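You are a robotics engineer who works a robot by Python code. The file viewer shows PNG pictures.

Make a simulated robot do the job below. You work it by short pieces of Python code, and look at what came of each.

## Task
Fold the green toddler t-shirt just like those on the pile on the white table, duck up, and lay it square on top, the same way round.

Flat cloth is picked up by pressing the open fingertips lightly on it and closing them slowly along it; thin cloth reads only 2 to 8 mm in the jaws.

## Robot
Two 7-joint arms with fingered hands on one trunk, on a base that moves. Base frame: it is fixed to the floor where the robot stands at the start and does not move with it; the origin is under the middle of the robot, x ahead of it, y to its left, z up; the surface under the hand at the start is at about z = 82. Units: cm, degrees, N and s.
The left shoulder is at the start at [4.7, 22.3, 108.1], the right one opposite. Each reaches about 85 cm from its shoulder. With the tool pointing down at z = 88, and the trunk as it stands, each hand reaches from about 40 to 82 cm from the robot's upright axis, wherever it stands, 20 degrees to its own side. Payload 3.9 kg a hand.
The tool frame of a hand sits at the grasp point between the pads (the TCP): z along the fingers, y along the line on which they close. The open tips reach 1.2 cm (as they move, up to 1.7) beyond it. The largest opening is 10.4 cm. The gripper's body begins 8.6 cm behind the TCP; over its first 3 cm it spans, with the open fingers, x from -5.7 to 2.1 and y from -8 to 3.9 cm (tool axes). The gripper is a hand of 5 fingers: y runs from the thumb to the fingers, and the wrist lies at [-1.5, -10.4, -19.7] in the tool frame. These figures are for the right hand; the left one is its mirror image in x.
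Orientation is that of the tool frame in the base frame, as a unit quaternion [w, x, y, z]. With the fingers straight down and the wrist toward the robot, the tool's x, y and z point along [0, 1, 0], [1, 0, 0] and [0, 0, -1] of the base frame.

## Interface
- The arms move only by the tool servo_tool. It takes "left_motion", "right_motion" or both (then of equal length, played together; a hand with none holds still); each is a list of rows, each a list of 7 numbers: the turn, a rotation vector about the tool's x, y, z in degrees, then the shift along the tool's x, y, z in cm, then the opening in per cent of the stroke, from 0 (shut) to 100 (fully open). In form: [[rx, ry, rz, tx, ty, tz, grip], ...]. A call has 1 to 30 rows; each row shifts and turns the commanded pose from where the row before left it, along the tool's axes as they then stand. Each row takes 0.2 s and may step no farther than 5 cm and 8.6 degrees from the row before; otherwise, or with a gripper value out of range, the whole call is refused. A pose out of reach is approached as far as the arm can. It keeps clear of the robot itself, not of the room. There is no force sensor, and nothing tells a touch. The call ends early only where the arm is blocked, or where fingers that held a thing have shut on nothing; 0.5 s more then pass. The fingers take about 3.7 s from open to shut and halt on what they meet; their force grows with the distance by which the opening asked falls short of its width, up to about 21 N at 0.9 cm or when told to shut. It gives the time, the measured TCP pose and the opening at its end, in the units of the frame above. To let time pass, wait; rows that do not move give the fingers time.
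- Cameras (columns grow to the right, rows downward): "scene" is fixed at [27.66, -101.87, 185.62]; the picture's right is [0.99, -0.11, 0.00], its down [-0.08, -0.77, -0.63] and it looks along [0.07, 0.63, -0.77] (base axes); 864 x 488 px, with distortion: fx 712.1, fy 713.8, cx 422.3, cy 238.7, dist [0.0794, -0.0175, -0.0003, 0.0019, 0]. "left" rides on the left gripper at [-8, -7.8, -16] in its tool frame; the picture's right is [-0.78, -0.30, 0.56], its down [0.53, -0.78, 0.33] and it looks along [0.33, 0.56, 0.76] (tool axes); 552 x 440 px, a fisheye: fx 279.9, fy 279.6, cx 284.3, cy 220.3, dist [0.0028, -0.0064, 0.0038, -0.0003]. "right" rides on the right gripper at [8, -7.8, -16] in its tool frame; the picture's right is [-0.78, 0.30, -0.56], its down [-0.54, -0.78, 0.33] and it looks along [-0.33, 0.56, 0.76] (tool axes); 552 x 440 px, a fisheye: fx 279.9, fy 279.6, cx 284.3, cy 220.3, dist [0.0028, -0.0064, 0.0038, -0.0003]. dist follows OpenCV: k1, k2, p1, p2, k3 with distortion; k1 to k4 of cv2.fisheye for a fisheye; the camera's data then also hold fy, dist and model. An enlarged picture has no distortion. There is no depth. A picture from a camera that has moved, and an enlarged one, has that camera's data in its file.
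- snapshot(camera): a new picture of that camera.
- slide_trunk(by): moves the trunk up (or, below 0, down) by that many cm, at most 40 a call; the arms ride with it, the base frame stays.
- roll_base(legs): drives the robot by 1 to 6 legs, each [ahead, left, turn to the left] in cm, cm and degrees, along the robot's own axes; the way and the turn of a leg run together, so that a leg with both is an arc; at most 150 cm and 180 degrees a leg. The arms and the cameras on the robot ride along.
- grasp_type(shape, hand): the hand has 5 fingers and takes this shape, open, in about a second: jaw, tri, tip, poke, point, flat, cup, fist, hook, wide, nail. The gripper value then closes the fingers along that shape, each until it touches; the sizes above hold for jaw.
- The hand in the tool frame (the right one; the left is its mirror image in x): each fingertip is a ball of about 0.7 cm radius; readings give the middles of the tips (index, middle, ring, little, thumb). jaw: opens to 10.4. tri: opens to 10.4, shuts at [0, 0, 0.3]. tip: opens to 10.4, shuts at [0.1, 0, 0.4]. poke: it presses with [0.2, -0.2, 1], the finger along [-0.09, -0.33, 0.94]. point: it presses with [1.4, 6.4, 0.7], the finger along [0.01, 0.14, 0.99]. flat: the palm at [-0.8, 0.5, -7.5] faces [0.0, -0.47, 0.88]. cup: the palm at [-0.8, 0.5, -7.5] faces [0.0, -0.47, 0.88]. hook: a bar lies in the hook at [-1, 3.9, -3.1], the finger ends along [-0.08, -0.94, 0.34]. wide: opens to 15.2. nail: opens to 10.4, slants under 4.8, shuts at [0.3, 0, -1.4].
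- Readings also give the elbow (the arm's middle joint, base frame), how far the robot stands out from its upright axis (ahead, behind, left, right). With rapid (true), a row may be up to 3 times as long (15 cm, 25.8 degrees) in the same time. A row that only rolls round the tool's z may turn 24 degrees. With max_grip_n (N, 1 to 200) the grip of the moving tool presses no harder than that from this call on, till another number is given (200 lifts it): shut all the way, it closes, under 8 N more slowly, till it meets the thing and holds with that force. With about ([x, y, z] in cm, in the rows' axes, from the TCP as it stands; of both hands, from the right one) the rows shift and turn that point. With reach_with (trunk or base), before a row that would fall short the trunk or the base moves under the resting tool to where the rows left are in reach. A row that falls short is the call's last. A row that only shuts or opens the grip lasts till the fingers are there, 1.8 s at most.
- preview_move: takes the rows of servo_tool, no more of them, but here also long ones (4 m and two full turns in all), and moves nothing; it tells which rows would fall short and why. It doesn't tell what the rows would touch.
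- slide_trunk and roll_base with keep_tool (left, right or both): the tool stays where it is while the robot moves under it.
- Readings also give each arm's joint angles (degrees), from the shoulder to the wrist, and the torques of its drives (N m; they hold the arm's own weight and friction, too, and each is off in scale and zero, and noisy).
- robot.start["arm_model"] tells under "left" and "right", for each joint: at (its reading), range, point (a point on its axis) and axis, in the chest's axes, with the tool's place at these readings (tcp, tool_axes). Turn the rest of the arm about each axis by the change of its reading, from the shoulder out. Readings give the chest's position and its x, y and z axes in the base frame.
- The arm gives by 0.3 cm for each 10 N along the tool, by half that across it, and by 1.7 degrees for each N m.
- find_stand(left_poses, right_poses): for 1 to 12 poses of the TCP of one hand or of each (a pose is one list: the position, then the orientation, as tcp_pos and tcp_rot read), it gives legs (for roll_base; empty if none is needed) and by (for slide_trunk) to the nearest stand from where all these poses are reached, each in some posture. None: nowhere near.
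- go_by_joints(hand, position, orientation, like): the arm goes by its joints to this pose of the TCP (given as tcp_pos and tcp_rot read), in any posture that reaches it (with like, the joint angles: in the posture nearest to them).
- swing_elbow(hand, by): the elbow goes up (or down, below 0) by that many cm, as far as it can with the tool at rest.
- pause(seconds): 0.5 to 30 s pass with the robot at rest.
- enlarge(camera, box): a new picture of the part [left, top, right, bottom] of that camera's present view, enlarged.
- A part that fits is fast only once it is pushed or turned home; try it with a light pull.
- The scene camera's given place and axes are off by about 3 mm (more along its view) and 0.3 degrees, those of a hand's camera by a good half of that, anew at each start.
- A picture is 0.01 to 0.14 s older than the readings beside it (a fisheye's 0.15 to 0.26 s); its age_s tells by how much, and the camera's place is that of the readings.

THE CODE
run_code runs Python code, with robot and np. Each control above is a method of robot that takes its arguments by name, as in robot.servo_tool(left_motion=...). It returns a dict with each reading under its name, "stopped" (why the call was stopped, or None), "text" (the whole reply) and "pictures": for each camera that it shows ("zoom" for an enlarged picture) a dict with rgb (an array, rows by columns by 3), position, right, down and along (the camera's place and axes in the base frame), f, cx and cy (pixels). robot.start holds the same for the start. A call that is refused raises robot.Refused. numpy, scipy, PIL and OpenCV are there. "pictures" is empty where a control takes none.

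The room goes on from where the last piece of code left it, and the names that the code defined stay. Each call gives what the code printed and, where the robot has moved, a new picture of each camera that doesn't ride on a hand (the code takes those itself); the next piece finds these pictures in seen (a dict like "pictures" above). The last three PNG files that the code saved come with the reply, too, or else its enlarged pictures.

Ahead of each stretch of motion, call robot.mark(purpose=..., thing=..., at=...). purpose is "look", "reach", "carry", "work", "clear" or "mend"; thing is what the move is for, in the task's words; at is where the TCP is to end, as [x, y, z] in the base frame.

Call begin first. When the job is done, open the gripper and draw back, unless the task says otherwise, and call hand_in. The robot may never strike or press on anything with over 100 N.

Request:
begin()

```text
The code runs in /workdir/runs/start0.
t: 0.0
left_tcp_pos: [30.13, -2.38, 112.28]
left_tcp_rot: [-0.001, 0.707, 0.707, 0.0]
left_finger_gap: 10.38
left_shape: jaw
left_fingertips: [[-0.61, 5.94, 0.27], [1.15, 5.91, 0.34], [2.82, 6.11, -0.03], [4.29, 5.65, -1.87], [0.05, -5.95, 0.25]]
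left_joint angles: [145.6, 15.2, -80.7, 116.9, 105.3, -95.8, 103.4]
left_joint torques: [9.21, 2.71, 4.09, -4.58, -0.77, -0.13, 0.02]
left_elbow: [25.9, 29.0, 132.2]
right_tcp_pos: [37.75, -40.0, 107.87]
right_tcp_rot: [-0.001, 0.707, 0.708, 0.0]
right_finger_gap: 10.38
right_shape: jaw
right_fingertips: [[0.63, 5.75, 0.25], [-1.15, 5.91, 0.41], [-2.83, 5.88, -0.06], [-4.37, 5.69, -1.96], [-0.01, -5.88, 0.24]]
right_joint angles: [64.7, 83.3, -12.0, 119.0, -91.4, 100.5, -149.4]
right_joint torques: [5.26, 4.24, 5.57, -1.86, -0.49, -0.49, -0.01]
right_elbow: [9.3, -54.8, 107.4]
trunk travel left (down, up): [-20.2, 18.9]
robot x, y, heading: [-0.02, -0.12, -0.2]
stands out: [45.0, 41.0, 35.0, 62.0]
chest position: [0.76, -0.21, 108.54]
chest axes: [[0.9917, 0.0002, -0.1288], [0.0, 1.0, 0.002], [0.1288, -0.0019, 0.9917]]
at 0 s; pictures: scene
```

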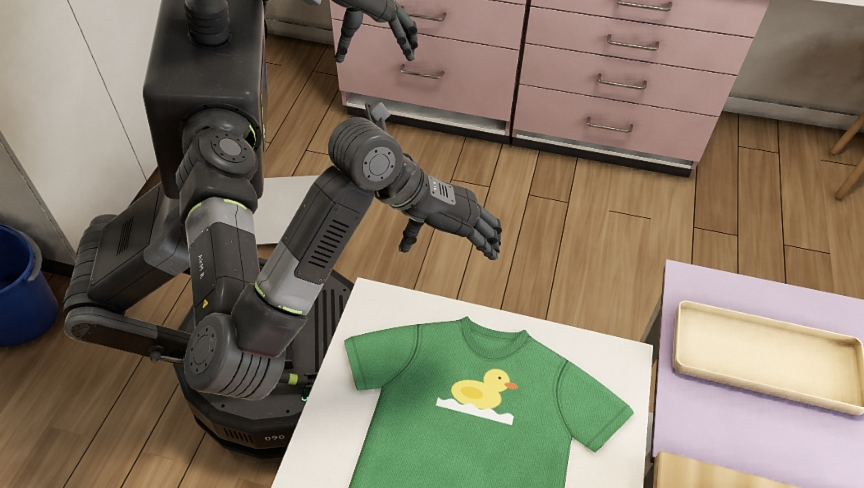

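```python
from PIL import Image
import cv2
print(robot.start.keys())
print(robot.start['arm_model'])
def save(p,name):
    Image.fromarray(p['rgb']).save(name)
for c in ['left','right','scene']:
    r=robot.snapshot(camera=c)
    p=r['pictures'][c]
    print(c,{k:v for k,v in p.items() if k!='rgb'})
    im=Image.fromarray(p['rgb']); im=im.resize((im.width*2,im.height*2),Image.LANCZOS); im.save(c+'.png')
```

```text
dict_keys(['stopped', 'text', 't', 'left_tcp_pos', 'left_tcp_rot', 'left_finger_gap', 'left_shape', 'left_fingertips', 'left_joint angles', 'left_joint torques', 'left_elbow', 'right_tcp_pos', 'right_tcp_rot', 'right_finger_gap', 'right_shape', 'right_fingertips', 'right_joint angles', 'right_joint torques', 'right_elbow', 'trunk travel left (down, up)', 'robot x, y, heading', 'stands out', 'chest position', 'chest axes', 'pictures', 'arm_model'])
{'left': {'at': [145.57, 15.24, -80.68, 116.89, 105.32, -95.83, 103.39], 'range': [[-66.0, 170.0], [-23.0, 147.0], [-147.0, 147.0], [2.0, 144.0], [-164.0, 164.0], [-115.0, 115.0], [-172.0, 172.0]], 'point': [[3.97, 15.57, 0.03], [3.97, 22.52, 0.01], [9.33, 25.11, 7.83], [21.86, 29.27, 26.69], [20.56, 19.51, 27.56], [15.72, -0.4, 25.79], [19.57, -0.4, 21.86]], 'axis': [[-0.0003, -1.0, 0.0019], [-0.825, 0.0013, 0.5651], [-0.5453, -0.2642, -0.7955], [0.8381, -0.1576, -0.5222], [0.2354, 0.9681, 0.0857], [-0.696, 0.2295, -0.6804], [-0.6988, 0.0017, 0.7153]], 'slides': [False, False, False, False, False, False, False], 'tcp': [28.6, -1.94, 7.57], 'tool_axes': [[-0.0003, 1.0, -0.0027], [0.9918, 0.0007, 0.1276], [0.1276, -0.0026, -0.9918]]}, 'right': {'at': [64.71, 83.28, -12.04, 119.01, -91.4, 100.46, -149.37], 'range': [[-66.0, 170.0], [-23.0, 147.0], [-147.0, 147.0], [2.0, 144.0], [-164.0, 164.0], [-115.0, 115.0], [-172.0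, 172.0]], 'point': [[3.96, -15.14, 0.09], [3.96, -22.09, 0.1], [4.99, -31.85, -0.37], [8.63, -54.58, 0.12], [14.02, -51.41, 7.77], [23.84, -41.04, 22.56], [27.69, -41.05, 18.63]], 'axis': [[-0.0003, -1.0, 0.0019], [-0.4269, -0.0017, -0.9043], [0.1056, -0.9932, -0.048], [-0.7893, -0.1131, 0.6035], [0.4777, 0.5042, 0.7194], [-0.3662, 0.8586, -0.3586], [0.6985, -0.001, -0.7156]], 'slides': [False, False, False, False, False, False, False], 'tcp': [36.71, -39.58, 4.32], 'tool_axes': [[-0.0019, 1.0, -0.0032], [0.9919, 0.0023, 0.1272], [0.1272, -0.0029, -0.9919]]}}
left {'position': array([ 22.41, -10.44, 128.34]), 'right': array([-0.296 , -0.7752, -0.5582]), 'down': array([-0.7768,  0.5353, -0.3317]), 'along': array([ 0.5559,  0.3354, -0.7606]), 'f': 279.9, 'cx': 284.3, 'cy': 220.3, 'fy': 279.6, 'dist': array([ 0.0028, -0.0064,  0.0038, -0.0003]), 'model': 'fisheye', 'age_s': 0.233}
right {'position': array([ 30.01, -32.  , 123.95]), 'right': array([ 0.2977, -0.7763,  0.5557]), 'down': array([-0.7759, -0.5358, -0.3329]), 'along': array([ 0.5561, -0.332 , -0.7619]), 'f': 279.9, 'cx': 284.3, 'cy': 220.3, 'fy': 279.6, 'dist': array([ 0.0028, -0.0064,  0.0038, -0.0003]), 'model': 'fisheye', 'age_s': 0.21}
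scene {'position': array([  27.66, -101.87,  185.62]), 'right': array([ 0.9942, -0.1074,  0.    ]), 'down': array([-0.0832, -0.7704, -0.6321]), 'along': array([ 0.0679,  0.6284, -0.7749]), 'f': 712.1, 'cx': 422.3, 'cy': 238.7, 'fy': 713.8, 'dist': array([ 0.0794, -0.0175, -0.0003,  0.0019,  0.    ]), 'model': 'radial', 'age_s': 0.118}
at 0 s; pictures: left.png, right.png, scene.png
```

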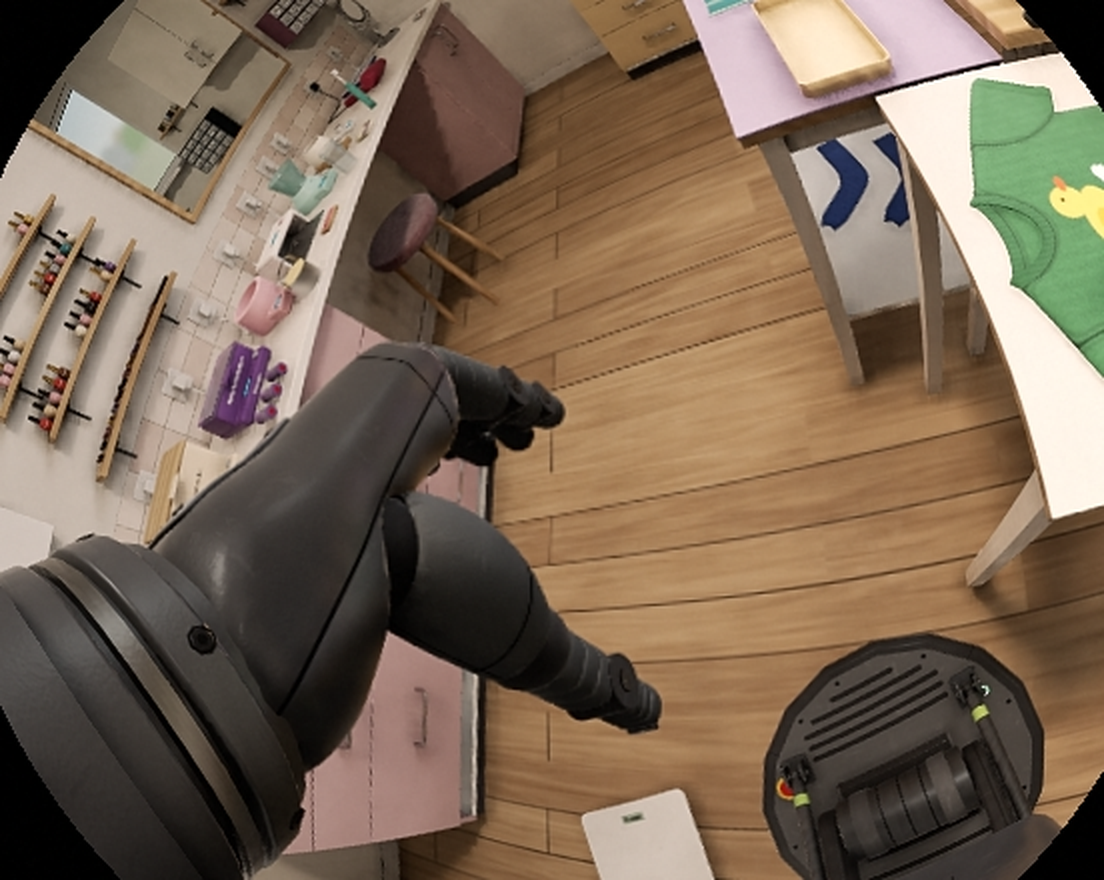

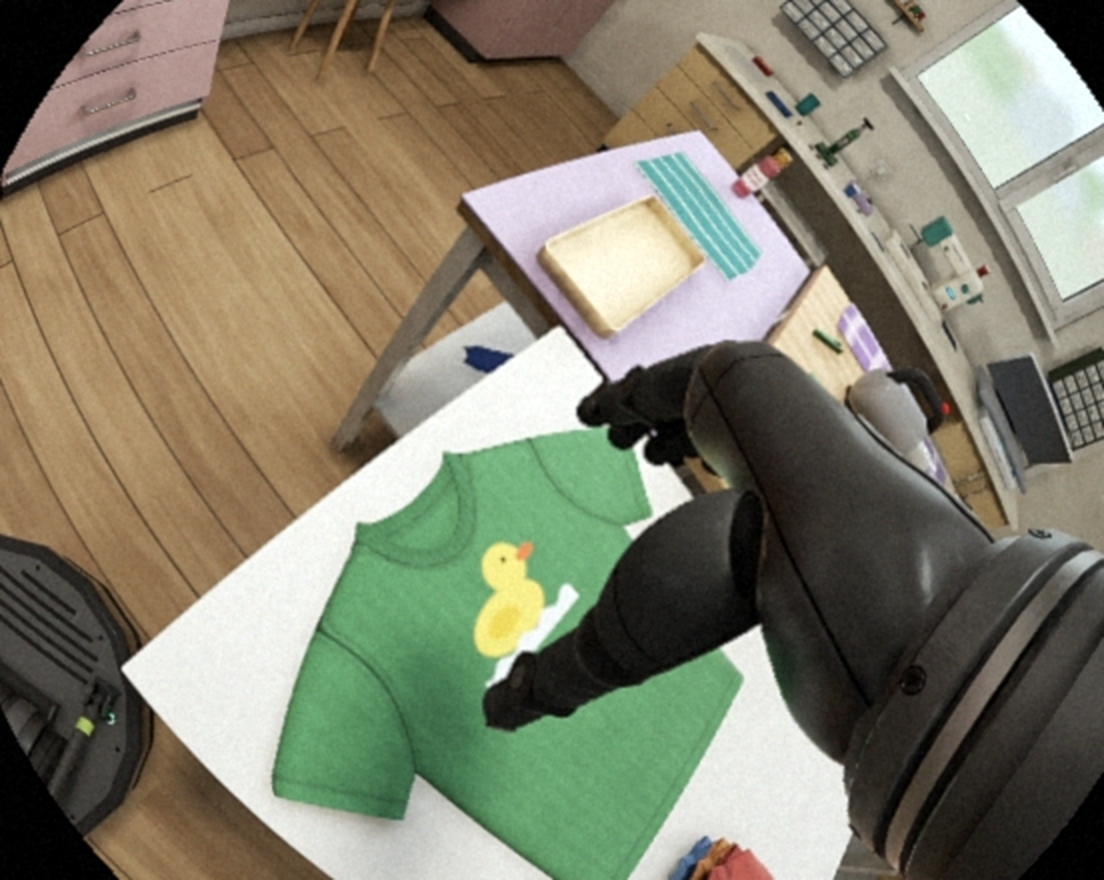

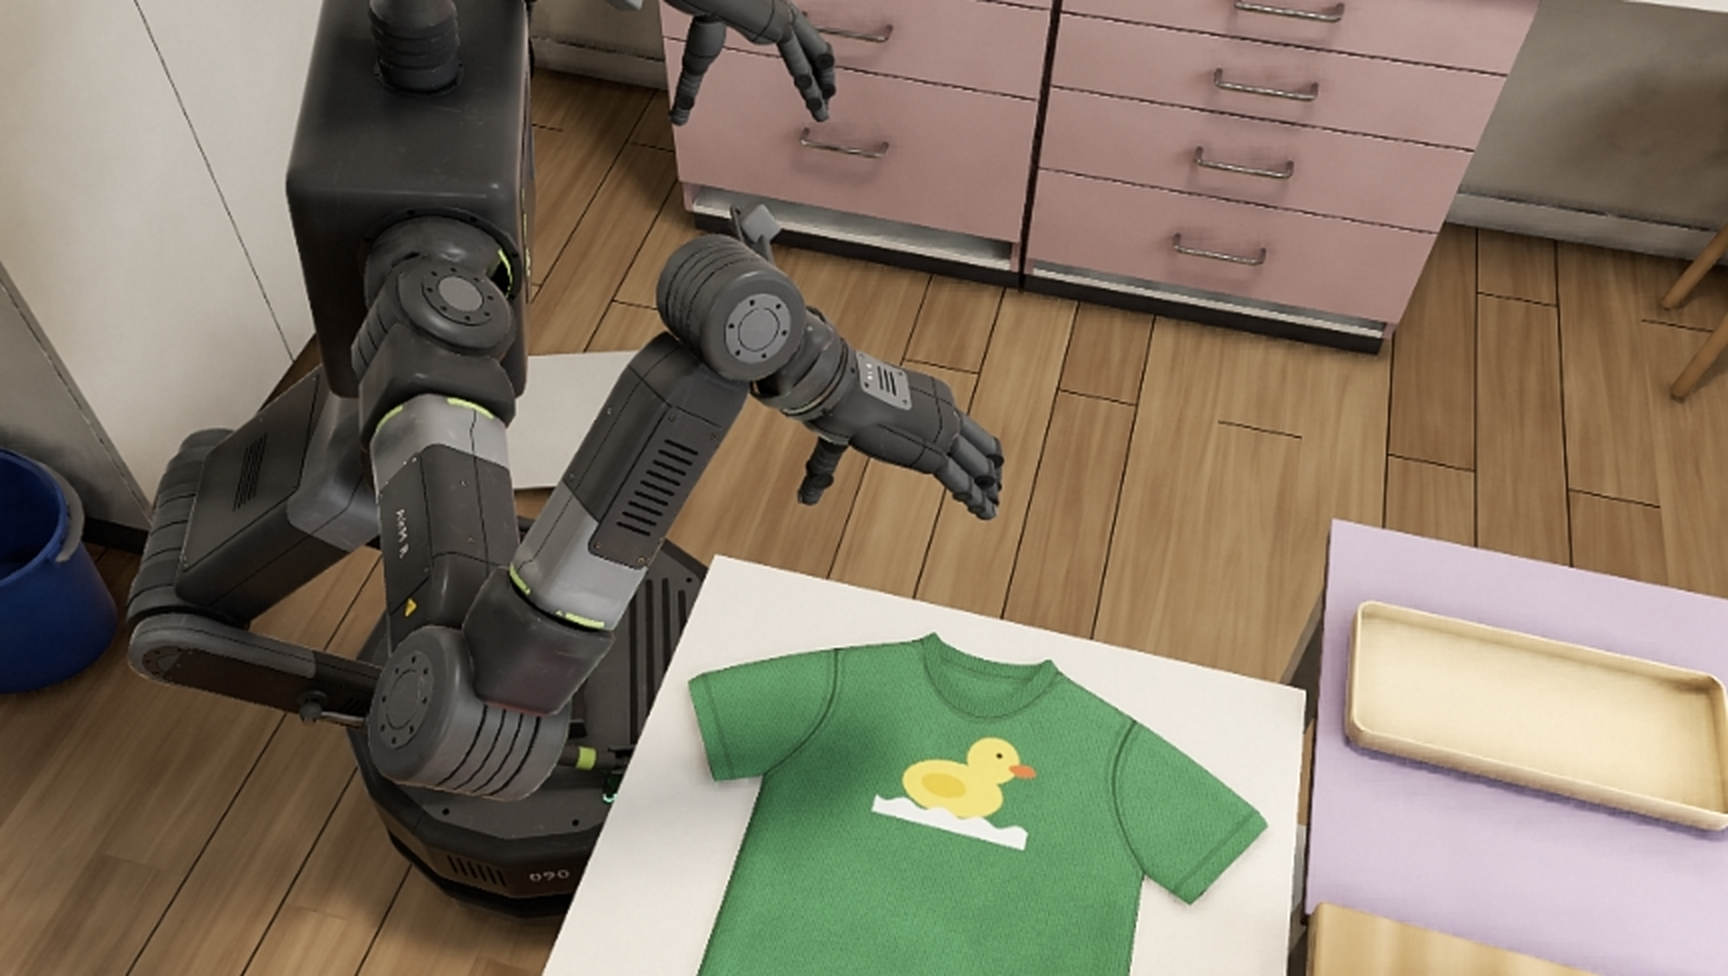

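```python
from scipy.spatial.transform import Rotation as R
from PIL import ImageDraw
def proj(p,P):
    P=np.asarray(P,float); d=P-np.array(p['position'])
    x=d@np.array(p['right']); y=d@np.array(p['down']); z=d@np.array(p['along'])
    fx=p['f']; fy=p.get('fy',fx); k=p.get('dist',None); m=p.get('model',None)
    if m=='fisheye':
        r=np.hypot(x,y); th=np.arctan2(r,z)
        td=th*(1+k[0]*th**2+k[1]*th**4+k[2]*th**6+k[3]*th**8)
        s=td/np.maximum(r,1e-9); u=fx*x*s+p['cx']; v=fy*y*s+p['cy']
        ok=th<1.35
    else:
        zz=np.maximum(z,1e-6); a=x/zz;b=y/zz
        r2=a*a+b*b
        if k is not None:
            rad=1+k[0]*r2+k[1]*r2**2+k[4]*r2**3
            a2=a*rad+2*k[2]*a*b+k[3]*(r2+2*a*a); b2=b*rad+k[2]*(r2+2*b*b)+2*k[3]*a*b
        else: a2,b2=a,b
        u=fx*a2+p['cx']; v=fy*b2+p['cy']; ok=(z>0)&(r2<2)
    return np.where(ok,u,-1),np.where(ok,v,-1)
def ray(p,u,v):
    fx=p['f']; fy=p.get('fy',fx); k=p.get('dist',None); m=p.get('model',None)
    K=np.array([[fx,0,p['cx']],[0,fy,p['cy']],[0,0,1.]])
    if m=='fisheye':
        a=(u-p['cx'])/fx;b=(v-p['cy'])/fy; td=np.hypot(a,b); th=td
        for i in range(20): th=td/(1+k[0]*th**2+k[1]*th**4+k[2]*th**6+k[3]*th**8)
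        d=np.array([a/td*np.sin(th),b/td*np.sin(th),np.cos(th)])
    else:
        if k is not None:
            q=cv2.undistortPoints(np.array([[[u,v]]],float),K,np.array(k,float))[0,0]
        else: q=[(u-p['cx'])/fx,(v-p['cy'])/fy]
        d=np.array([q[0],q[1],1.])
    D=d[0]*np.array(p['right'])+d[1]*np.array(p['down'])+d[2]*np.array(p['along'])
    return D/np.linalg.norm(D)
def hit(p,u,v,z=82):
    D=ray(p,u,v); o=np.array(p['position']); return o+D*(z-o[2])/D[2]
def tri(obs):
    A=np.zeros((3,3));b=np.zeros(3)
    for p,u,v in obs:
        D=ray(p,u,v);M=np.eye(3)-np.outer(D,D);A+=M;b+=M@np.array(p['position'])
    X=np.linalg.solve(A,b)
    return X,[float(np.linalg.norm(np.cross(X-np.array(p['position']),ray(p,u,v)))) for p,u,v in obs]
def ortho(p,xr=(10,80),yr=(-110,-20),z=82,s=12,name=None,grid=5):
    # picture: x to the right, y up
    xs=np.arange(xr[0],xr[1],1/s); ys=np.arange(yr[1],yr[0],-1/s)
    X,Y=np.meshgrid(xs,ys); P=np.stack([X,Y,np.full_like(X,z)],-1)
    u,v=proj(p,P)
    im=cv2.remap(p['rgb'],u.astype(np.float32),v.astype(np.float32),cv2.INTER_CUBIC)
    I=Image.fromarray(im)
    if grid:
        d=ImageDraw.Draw(I,'RGBA')
        for x in range(int(np.ceil(xr[0]/grid)*grid),int(xr[1]),grid):
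            d.line([((x-xr[0])*s,0),((x-xr[0])*s,I.height)],fill=(0,0,255,60)); d.text(((x-xr[0])*s+2,2),str(x),fill=(255,0,0,255))
        for y in range(int(np.ceil(yr[0]/grid)*grid),int(yr[1]),grid):
            d.line([(0,(yr[1]-y)*s),(I.width,(yr[1]-y)*s)],fill=(0,0,255,60)); d.text((2,(yr[1]-y)*s+2),str(y),fill=(255,0,0,255))
    if name: I.save(name)
    return I
S0=robot.snapshot(camera='scene')['pictures']['scene']
R0=robot.snapshot(camera='right')['pictures']['right']
L0=robot.snapshot(camera='left')['pictures']['left']
ortho(S0,name='o_s.png'); ortho(R0,yr=(-120,-20),name='o_r.png')
for nm,a,b in [('corner',(715/2,556/2),(123/2,667/2)),('corner2',(1305/2,690/2),(560/2,326/2)),('eye',(1000/2,757/2),(503/2,560/2)),('neck',(934/2,633/2),(358/2,523/2)),('sl',(690/2,680/2),(274/2,795/2))]:
    print(nm,tri([(S0,a[0]-.25,a[1]-.25),(R0,b[0]-.25,b[1]-.25)]))
z=robot.enlarge(camera='right',box=[300,380,420,440])
save(z['pictures']['zoom'],'z.png')
```

```text
corner (array([ 24.29794784, -25.93735285,  82.45253931]), [0.13856540048871685, 0.1385654004887282])
corner2 (array([ 72.30053062, -44.40718514,  82.14262875]), [0.16784777057985906, 0.16784777057983405])
eye (array([ 46.04126756, -48.28503178,  82.61298859]), [0.11089539532161274, 0.11089539532162436])
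neck (array([ 42.50531469, -36.20975095,  82.76980569]), [0.11604612103953617, 0.11604612103953536])
sl (array([ 21.54545116, -38.8843509 ,  83.13081332]), [0.049763892201379785, 0.049763892201376995])
at 0 s; pictures: o_s.png, o_r.png, z.png
```

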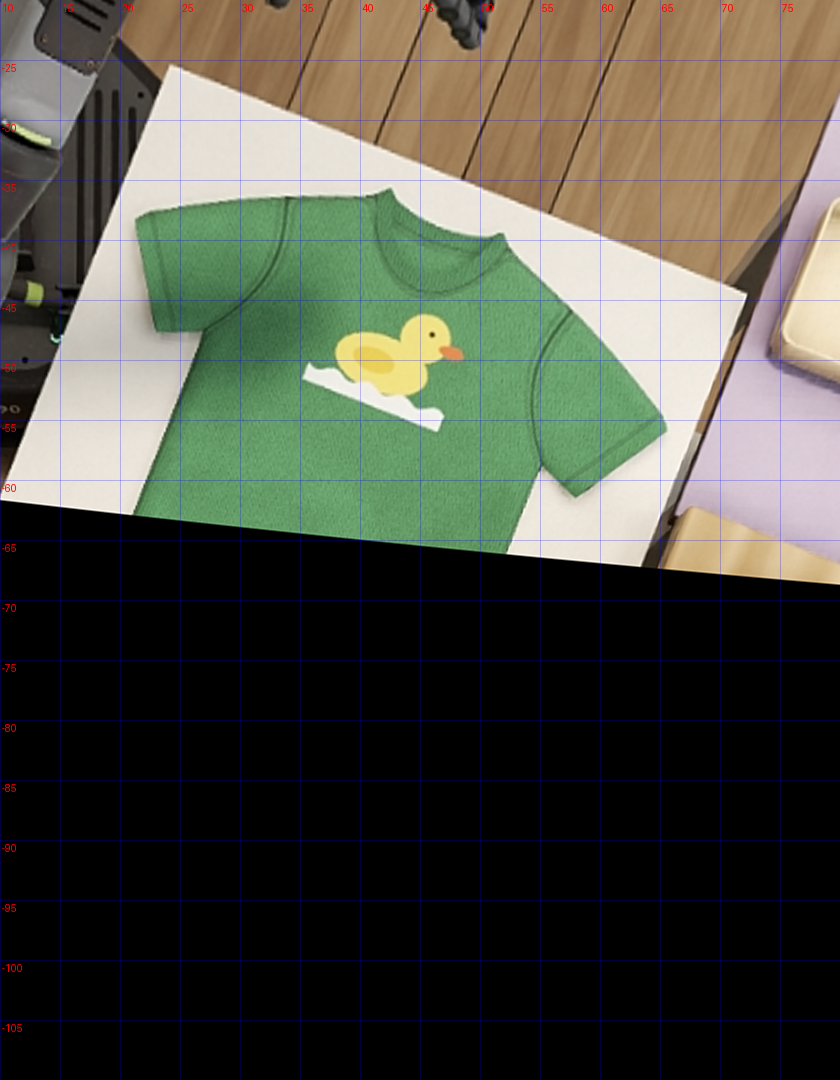

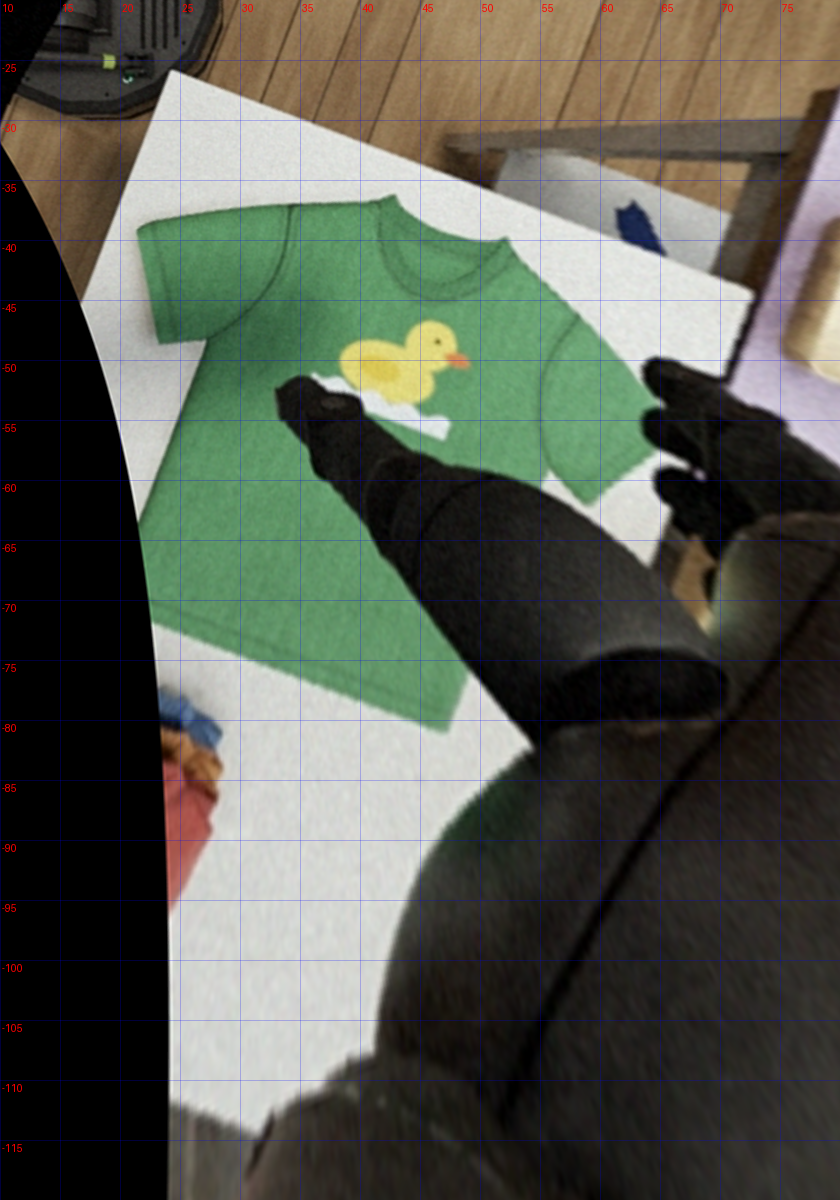

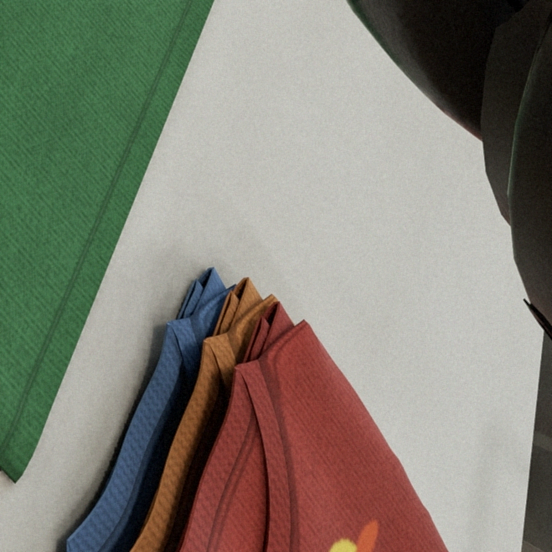

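```python
z=robot.enlarge(camera='right',box=[260,320,460,440])
Z1=z['pictures']['zoom']; print({k:v for k,v in Z1.items() if k!='rgb'},Z1['rgb'].shape)
save(Z1,'z.png')
ortho(S0,xr=(-110,130),yr=(-60,160),z=0,s=4,grid=20,name='floor.png')
ortho(L0,xr=(-110,160),yr=(-120,120),z=0,s=4,grid=20,name='floorL.png')
```

```text
{'position': array([ 30.01, -32.  , 123.95]), 'right': array([ 0.2977, -0.7763,  0.5557]), 'down': array([-0.7759, -0.5358, -0.3329]), 'along': array([ 0.5561, -0.332 , -0.7619]), 'f': 503.9, 'cx': 55.7, 'cy': -128.8, 'age_s': 0.21} (552, 552, 3)
at 0 s; pictures: z.png, floor.png, floorL.png
```

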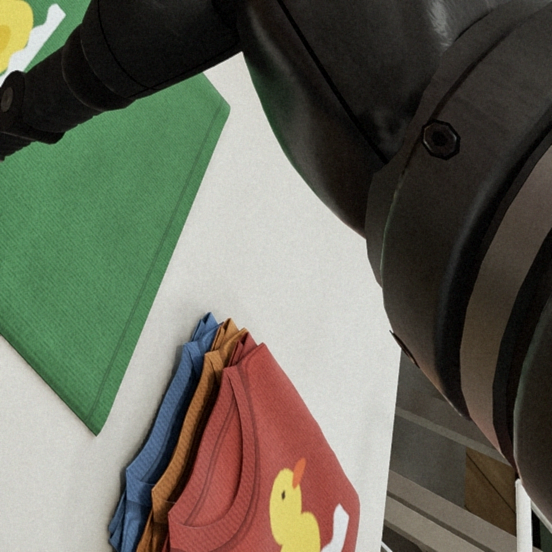

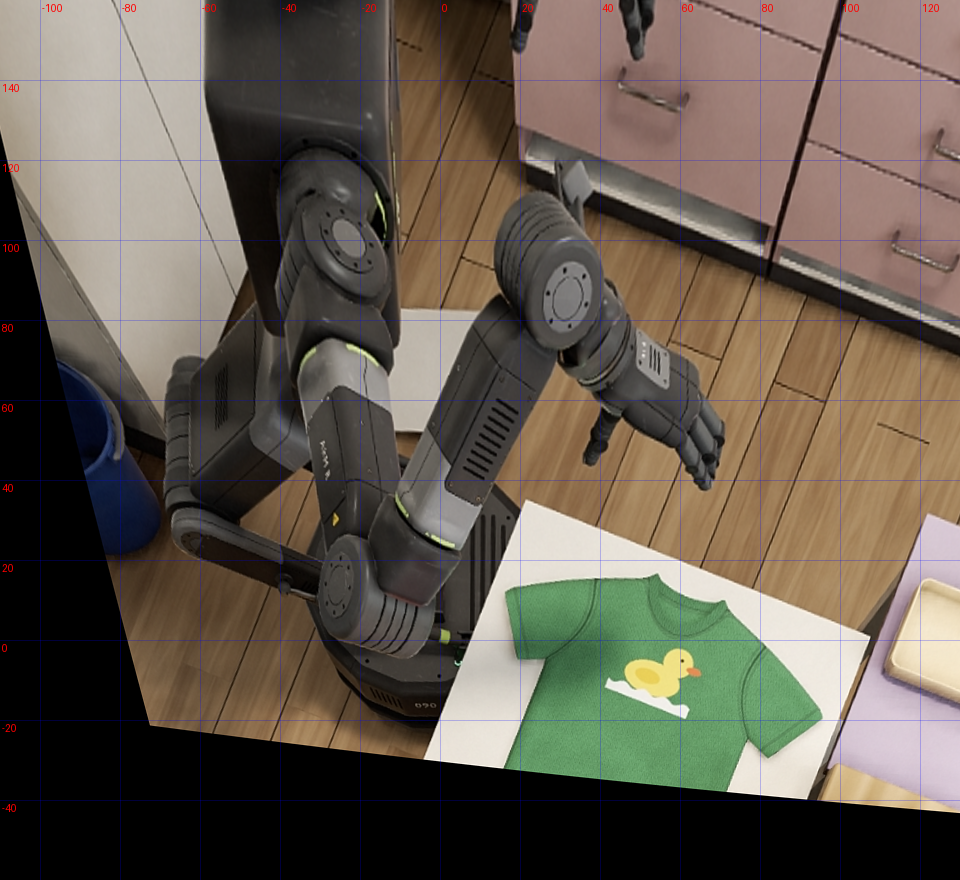

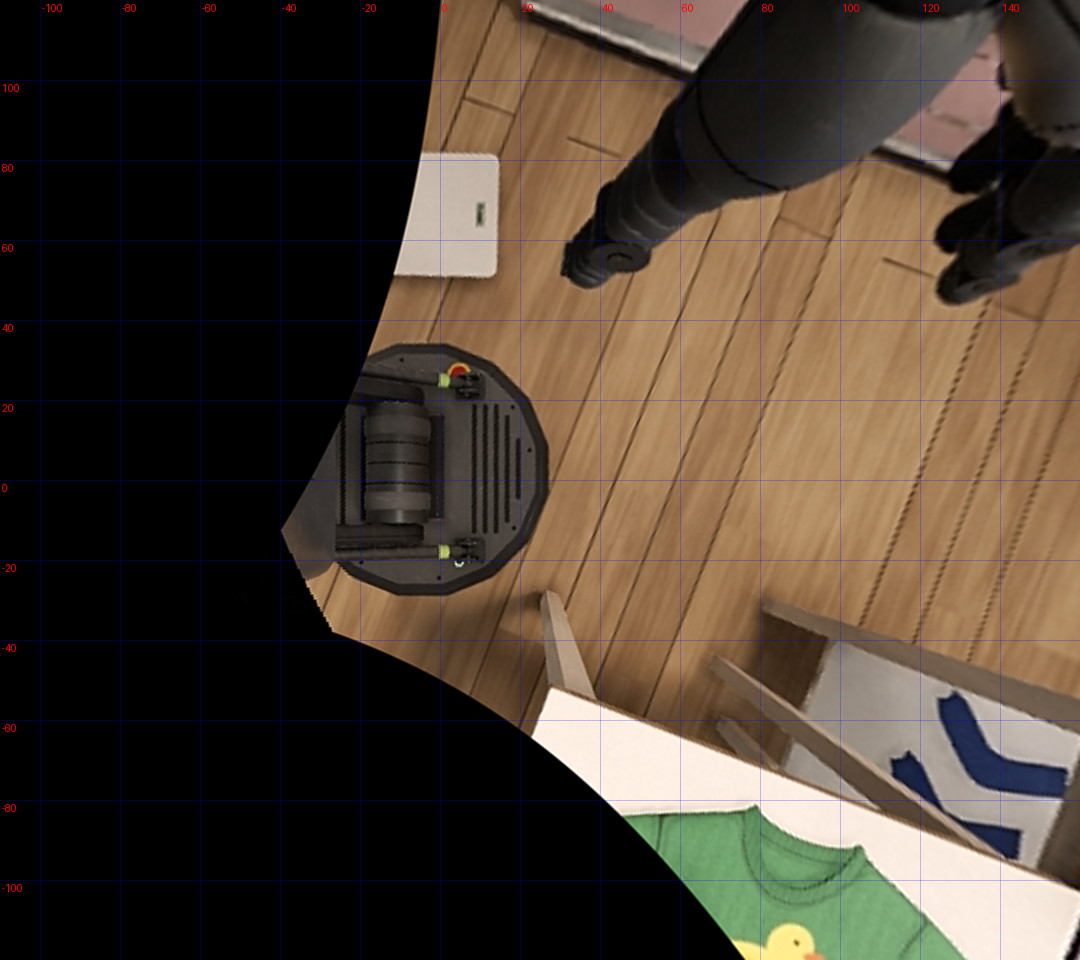

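```python
TA=np.array([24.25,-25.85]); ang=np.radians(-21.1)
ea=np.array([np.cos(ang),np.sin(ang),0]); eb=np.array([np.sin(ang),-np.cos(ang),0]); ez=np.array([0,0,1.])
def W(a,b,z): return np.array([TA[0],TA[1],0])+a*ea+b*eb+z*ez
def T(P):
    d=np.asarray(P,float)-np.array([TA[0],TA[1],0]); return np.array([d@ea,d@eb,d[2]])
def tor(p,ar=(-5,57),br=(-5,85),z=82.5,s=12,name=None,grid=5):
    As=np.arange(ar[0],ar[1],1/s); Bs=np.arange(br[0],br[1],1/s)
    A,B=np.meshgrid(As,Bs); P=np.array([TA[0],TA[1],z])+A[...,None]*ea+B[...,None]*eb
    u,v=proj(p,P)
    im=cv2.remap(p['rgb'],u.astype(np.float32),v.astype(np.float32),cv2.INTER_CUBIC)
    I=Image.fromarray(im)
    if grid:
        d=ImageDraw.Draw(I,'RGBA')
        for x in range(int(np.ceil(ar[0]/grid)*grid),int(ar[1]),grid):
            d.line([((x-ar[0])*s,0),((x-ar[0])*s,I.height)],fill=(0,0,255,60)); d.text(((x-ar[0])*s+2,2),str(x),fill=(255,0,0,255))
        for y in range(int(np.ceil(br[0]/grid)*grid),int(br[1]),grid):
            d.line([(0,(y-br[0])*s),(I.width,(y-br[0])*s)],fill=(0,0,255,60)); d.text((2,(y-br[0])*s+2),str(y),fill=(255,0,0,255))
    if name: I.save(name)
    return I
tor(S0,br=(-5,45),s=16,name='a.png')
tor(Z1,name='b.png',z=82.4)
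tor(Z1,ar=(-5,35),br=(40,85),s=20,z=87.5,name='c.png')
```

```text
at 0 s; pictures: a.png, b.png, c.png
```

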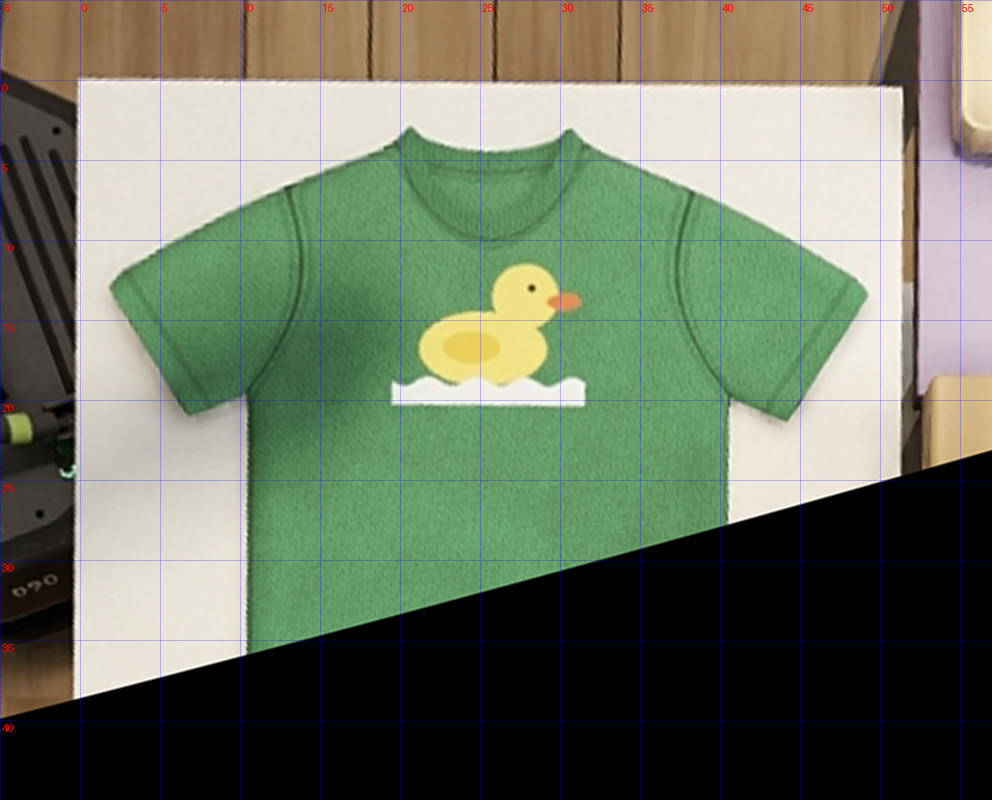

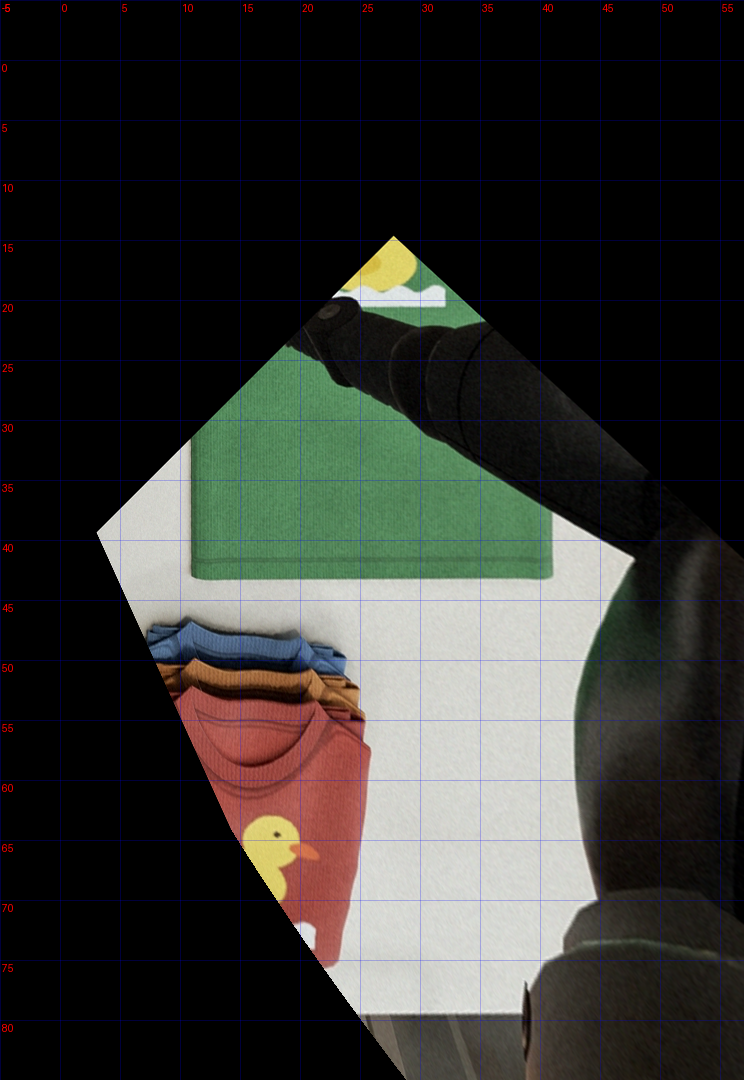

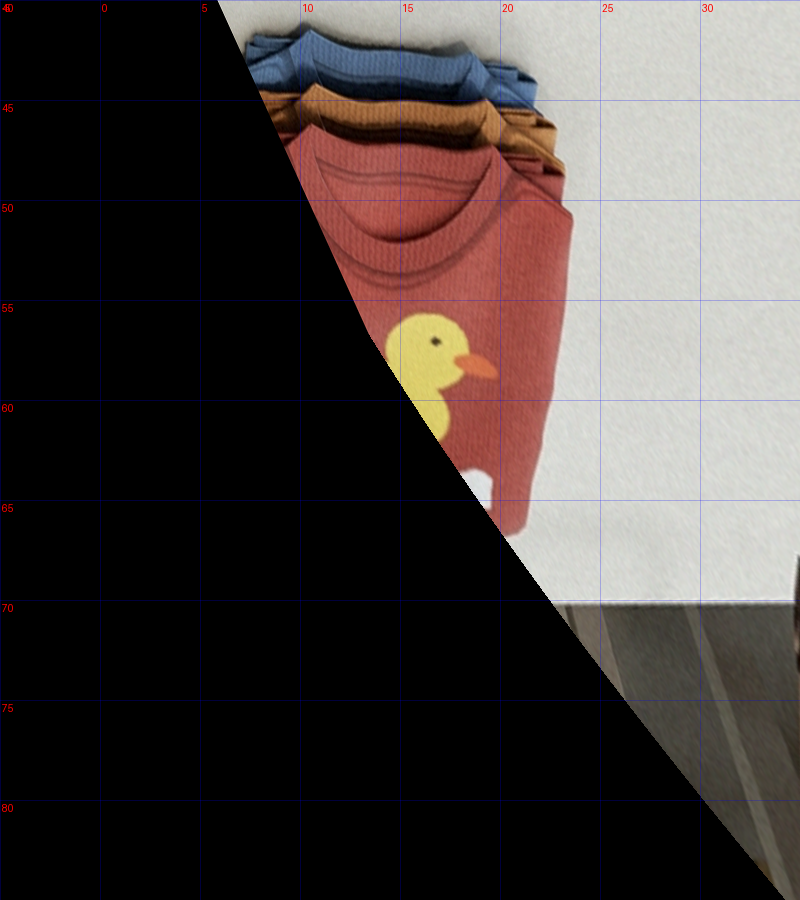

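```python
from scipy.optimize import least_squares
AM=robot.start['arm_model']
st=robot.start
def fk(hand,q,full=False):
    m=AM[hand]; Rm=np.eye(3); t=np.zeros(3); pts=[]
    for i in range(7):
        ax=np.array(m['axis'][i]); ax/=np.linalg.norm(ax); p=np.array(m['point'][i])
        pts.append(Rm@p+t)
        Ri=R.from_rotvec(ax*np.radians(q[i]-m['at'][i])).as_matrix()
        t=Rm@(p-Ri@p)+t; Rm=Rm@Ri
    pos=Rm@np.array(m['tcp'])+t; Rt=Rm@np.array(m['tool_axes']).T
    return (pos,Rt,pts) if full else (pos,Rt)
def Q2M(q): return R.from_quat([q[1],q[2],q[3],q[0]]).as_matrix()
def M2Q(M):
    q=R.from_matrix(M).as_quat(); return [float(q[3]),float(q[0]),float(q[1]),float(q[2])]
CH0=np.array(st['chest position']); CR0=np.array(st['chest axes']).T
for h in ['left','right']:
    p,Rt,pts=fk(h,AM[h]['at'],True); print(h,CH0+CR0@p,np.round([CH0+CR0@x for x in pts],1))
# tool orientation: yaw = direction of tool y in the table frame (0:+a, 90:+b); pitch>0 tips the fingers toward +y
def ori(yaw,pitch=0,roll=0):
    y=np.cos(np.radians(yaw))*ea+np.sin(np.radians(yaw))*eb; z=-ez; x=np.cross(y,z)
    M=np.stack([x,y,z],1)
    return M@R.from_euler('x',-pitch,degrees=True).as_matrix()@R.from_euler('y',roll,degrees=True).as_matrix()
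print(ori(0),ori(90,30))
def chest_at(a,b,hd,dz=0):
    # hd: heading in the table frame (0:+a, 90:+b)
    Rz=R.from_euler('z',np.degrees(ang)-hd,degrees=True).as_matrix()
    return W(a,b,0)+Rz@np.array([0.78,0,108.54+dz]),Rz@CR0
def ik(hand,P,M,ch,q0):
    c,CR=ch; Pl=CR.T@(P-c); Ml=CR.T@M
    rg=np.array(AM[hand]['range']); lo=rg[:,0]+3; hi=rg[:,1]-3
    q0=np.clip(q0,lo+.01,hi-.01)
    def f(q):
        p,Rt=fk(hand,q)
        return np.r_[p-Pl,R.from_matrix(Rt@Ml.T).as_rotvec()*30,(q-q0)*0.002]
    s=least_squares(f,q0,bounds=(lo,hi),max_nfev=60)
    e=f(s.x); _,_,pts=fk(hand,s.x,True)
    return s.x,np.linalg.norm(e[:6]),T(c+CR@pts[3])
def pose(P,M): return [float(x) for x in P]+M2Q(M)
for nm,lp,rp in [('flip',[pose(W(39,42,83.5),ori(90)),pose(W(39,42,127),ori(90,40)),pose(W(39,3,84),ori(90,30))],[pose(W(12,42,83.5),ori(90)),pose(W(12,42,127),ori(90,40)),pose(W(12,3,84),ori(90,30))]),
   ('sides',[pose(W(11,3,83.5),ori(0)),pose(W(40,3,83.5),ori(0))],[pose(W(4,31,83.5),ori(0)),pose(W(47,31,83.5),ori(0))])]:
    r=robot.find_stand(left_poses=lp,right_poses=rp); print(nm,r['text'])
print(T([0,0,0]))
```

```text
left [ 30.097636  -2.158663 112.359609] [[  4.7  15.4 108.1]
 [  4.7  22.3 108.1]
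 [ 11.   24.9 115.2]
 [ 25.9  29.  132.3]
 [ 24.7  19.3 133.3]
 [ 19.7  -0.7 132.1]
 [ 23.   -0.6 127.7]]
right [ 37.721723 -39.790866 108.016736] [[  4.7 -15.3 108.1]
 [  4.7 -22.3 108.1]
 [  5.7 -32.1 107.5]
 [  9.3 -54.8 107.4]
 [ 15.7 -51.6 114.3]
 [ 27.3 -41.3 127.8]
 [ 30.6 -41.3 123.4]]
[[ 0.35999681  0.93295353  0.        ]
 [ 0.93295353 -0.35999681  0.        ]
 [ 0.          0.         -1.        ]] [[ 0.93295353 -0.31176638 -0.1799984 ]
 [-0.35999681 -0.80796146 -0.46647677]
 [ 0.          0.5        -0.8660254 ]]
flip legs: None
by: None
sides legs: [[-7.5, -22.5, 0.0], [0.0, 0.0, -30.0]]
by: -20.0
[-31.93004071 -15.38692628   0.        ]
at 0 s; pictures: scene
```

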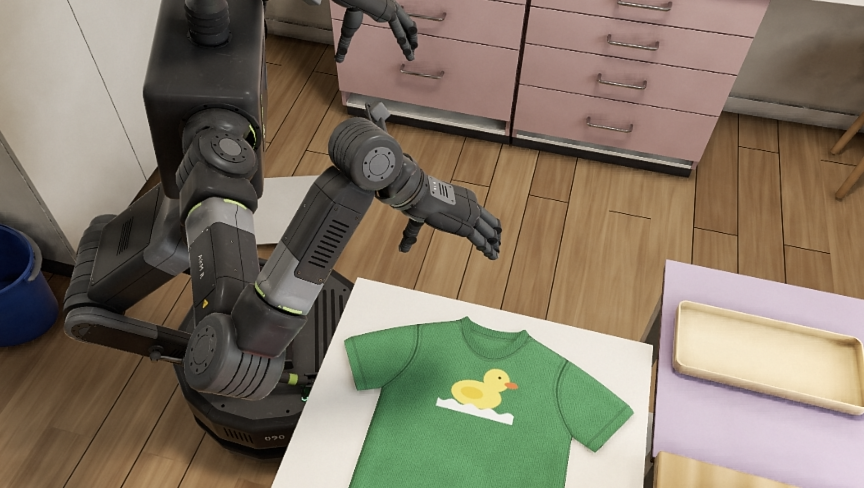

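```python
np.set_printoptions(precision=1,suppress=True,linewidth=160)
def chain(hand,pts,ch,q0,verbose=True):
    q=np.array(q0,float); prev=None
    for (a,b,z,yaw,pit) in pts:
        cur=np.array([a,b,z,yaw,pit],float)
        n=1 if prev is None else 5
        worst=0
        for k in range(1,n+1):
            c=cur if prev is None else prev+(cur-prev)*k/n
            q,e,el=ik(hand,W(*c[:3]),ori(c[3],c[4]),ch,q); worst=max(worst,e)
        prev=cur
        if verbose: print(hand,cur,'err %.1f'%worst,q,'elbow',el)
    return q
qR=AM['right']['at']; qL=AM['left']['at']
for bb,dz in [(-37,0),(-37,8)]:
    ch=chest_at(24,bb,90,dz); print('--',bb,dz)
    chain('right',[(-10,3,108,90,0),(12,42,83.5,90,0),(12,42,127,90,40),(12,3,84,90,0),(12,3,84,90,20),(4,31,84,0,0),(30,31,84,0,0),(40,3,84,0,0),(27,3,84,0,0)],ch,qR)
    chain('left',[(27,-5,112,90,0),(39,42,83.5,90,0),(39,42,127,90,40),(39,3,84,90,0),(39,3,84,90,20),(11,3,84,180,0),(24,3,84,180,0),(47,31,84,180,0),(21,31,84,180,0)],ch,qL)
```

```text
-- -37 0
right [-10.   3. 108.  90.   0.] err 0.0 [  77.8   68.1  -21.6  121.4  -99.1  110.8 -140. ] elbow [-28.2 -19.5 105.5]
right [12.  42.  83.5 90.   0. ] err 1.2 [  91.1   -4.6  -61.1    7.3 -128.6   49.9 -165.6] elbow [  6.3   0.2 105.5]
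right [ 12.  42. 127.  90.  40.] err 0.0 [ 115.1    8.   -59.8   38.7 -142.5   55.4 -148.7] elbow [ -0.9  -1.4 119. ]
right [12.  3. 84. 90.  0.] err 0.0 [  71.6   43.2  -73.3  137.5 -141.5  100.   -97.5] elbow [-19.1  -9.3  97.7]
right [12.  3. 84. 90. 20.] err 2.3 [ 103.    34.8 -121.1  141.  -161.    93.7  -62.7] elbow [-15.4  -4.4 109.8]
right [ 4. 31. 84.  0.  0.] err 9.4 [  91.    13.5 -144.     5.  -161.   -86.3 -105.8] elbow [ -4.6  -0.5 102.9]
right [30. 31. 84.  0.  0.] err 9.3 [ 104.7   -1.9 -144.    36.9 -161.   -51.9  -95.8] elbow [  4.2   0.4 110.6]
right [40.  3. 84.  0.  0.] err 6.8 [ 132.4  -12.8 -139.8   93.2 -158.5  -16.2  -80. ] elbow [ 10.4  -5.4 125. ]
right [27.  3. 84.  0.  0.] err 1.1 [ 133.7    7.9 -144.   110.4 -161.   -12.8  -93.6] elbow [ -1.4  -5.  126.1]
left [ 27.  -5. 112.  90.   0.] err 0.0 [143.4  24.8 -81.4 121.9 103.6 -96.1  98.4] elbow [ 58.5 -11.3 130.3]
left [39.  42.  83.5 90.   0. ] err 1.0 [ 93.   -1.8 -92.4   7.4  84.1 -48.   12.5] elbow [ 43.5   0.3 105.5]
left [ 39.  42. 127.  90.  40.] err 0.0 [125.6  13.8 -93.6  40.7  64.4 -45.8  39.1] elbow [ 52.4  -3.8 123.2]
left [39.  3. 84. 90.  0.] err 0.0 [ 107.1   48.4 -111.3  139.    45.8  -78.9   98.7] elbow [ 69.8  -9.4 111.3]
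left [39.  3. 84. 90. 20.] err 3.1 [ 54.9  45.9 -71.2 141.    5.3 -95.8  77.2] elbow [ 68.7 -14.   92.3]
left [ 11.   3.  84. 180.   0.] err 1.3 [ 72.7   8.8 -69.3  97.1  72.9 -71.6 -10. ] elbow [49.7 -2.3 95.1]
left [ 24.   3.  84. 180.   0.] err 0.0 [ 68.8  30.1 -63.5 111.2  81.3 -73.  -17.8] elbow [61.4 -6.2 94.9]
left [ 47.  31.  84. 180.   0.] err 2.2 [ 91.7  12.5 -57.2   7.3  94.7 -90.  -96.6] elbow [ 52.    0.  105.9]
left [ 21.  31.  84. 180.   0.] err 2.8 [ 91.6 -10.1 -59.    7.3  93.5 -75.6 -78.3] elbow [ 39.1  -0.4 105.9]
-- -37 8
right [-10.   3. 108.  90.   0.] err 0.0 [  54.9   79.9  -17.4  129.6 -101.9   91.2 -138.1] elbow [-30.2 -26.3 113.2]
right [12.  42.  83.5 90.   0. ] err 2.2 [  84.2   -4.3  -67.1    7.3 -125.5   41.8 -163.4] elbow [  6.2  -0.4 109.4]
right [ 12.  42. 127.  90.  40.] err 0.0 [ 106.5   15.8  -65.8   55.6 -147.1   55.5 -136.3] elbow [ -5.3  -0.8 122. ]
right [12.  3. 84. 90.  0.] err 0.0 [  65.    44.3  -83.6  132.7 -155.    90.3  -95. ] elbow [-19.6 -11.2 103. ]
right [12.  3. 84. 90. 20.] err 2.1 [ 109.5   14.6 -144.   136.6 -161.    91.9  -35.3] elbow [ -5.2  -0.7 121.2]
right [ 4. 31. 84.  0.  0.] err 8.7 [  84.2   12.9 -144.     5.  -161.   -79.7 -111.4] elbow [ -4.3  -1.3 107.2]
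right [30. 31. 84.  0.  0.] err 8.8 [  96.3   -2.6 -144.    34.  -161.   -47.2 -101.4] elbow [  4.5   0.4 113.9]
right [40.  3. 84.  0.  0.] err 6.8 [ 119.7  -13.8 -142.    89.3 -158.9  -10.   -86.7] elbow [ 10.9  -2.5 126.6]
right [27.  3. 84.  0.  0.] err 1.0 [ 119.9    8.5 -144.   106.5 -161.    -6.  -102.3] elbow [ -1.8  -1.6 127.1]
left [ 27.  -5. 112.  90.   0.] err 0.0 [137.8  23.5 -87.8 132.3  94.7 -90.5 108.9] elbow [ 57.7  -8.9 136.1]
left [39.  42.  83.5 90.   0. ] err 2.0 [ 85.9  -1.8 -94.8   7.3  84.  -39.9  14.3] elbow [ 43.5  -0.3 109.4]
left [ 39.  42. 127.  90.  40.] err 5.5 [ 119.1   -3.7 -104.2    5.    93.1  -39.1   13.7] elbow [ 42.5  -1.8 127.7]
left [39.  3. 84. 90.  0.] err 22.7 [  97.4   45.3 -119.5  134.    30.1  -75.2  104.9] elbow [ 68.6  -8.  115.1]
left [39.  3. 84. 90. 20.] err 0.0 [  87.9   43.3 -126.   138.7   -2.7  -90.6  115.4] elbow [ 67.8  -7.9 110.8]
left [ 11.   3.  84. 180.   0.] err 0.0 [ 119.8   -9.6 -142.1   93.3   20.7    8.9   90.4] elbow [ 39.9  -2.  126.9]
left [ 24.   3.  84. 180.   0.] err 0.0 [ 119.8   13.4 -144.   107.3   -6.6    8.6   99.5] elbow [ 52.9  -1.9 126.9]
left [ 47.  31.  84. 180.   0.] err 3.0 [  88.8   12.  -131.     7.3  -11.3   80.    76.1] elbow [ 51.9  -0.5 110. ]
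left [ 21.  31.  84. 180.   0.] err 3.7 [  88.4  -10.2 -127.     7.3  -17.6   65.8   94.5] elbow [ 39.1  -0.9 109.9]
at 0 s; pictures: none, as the robot has not moved
```

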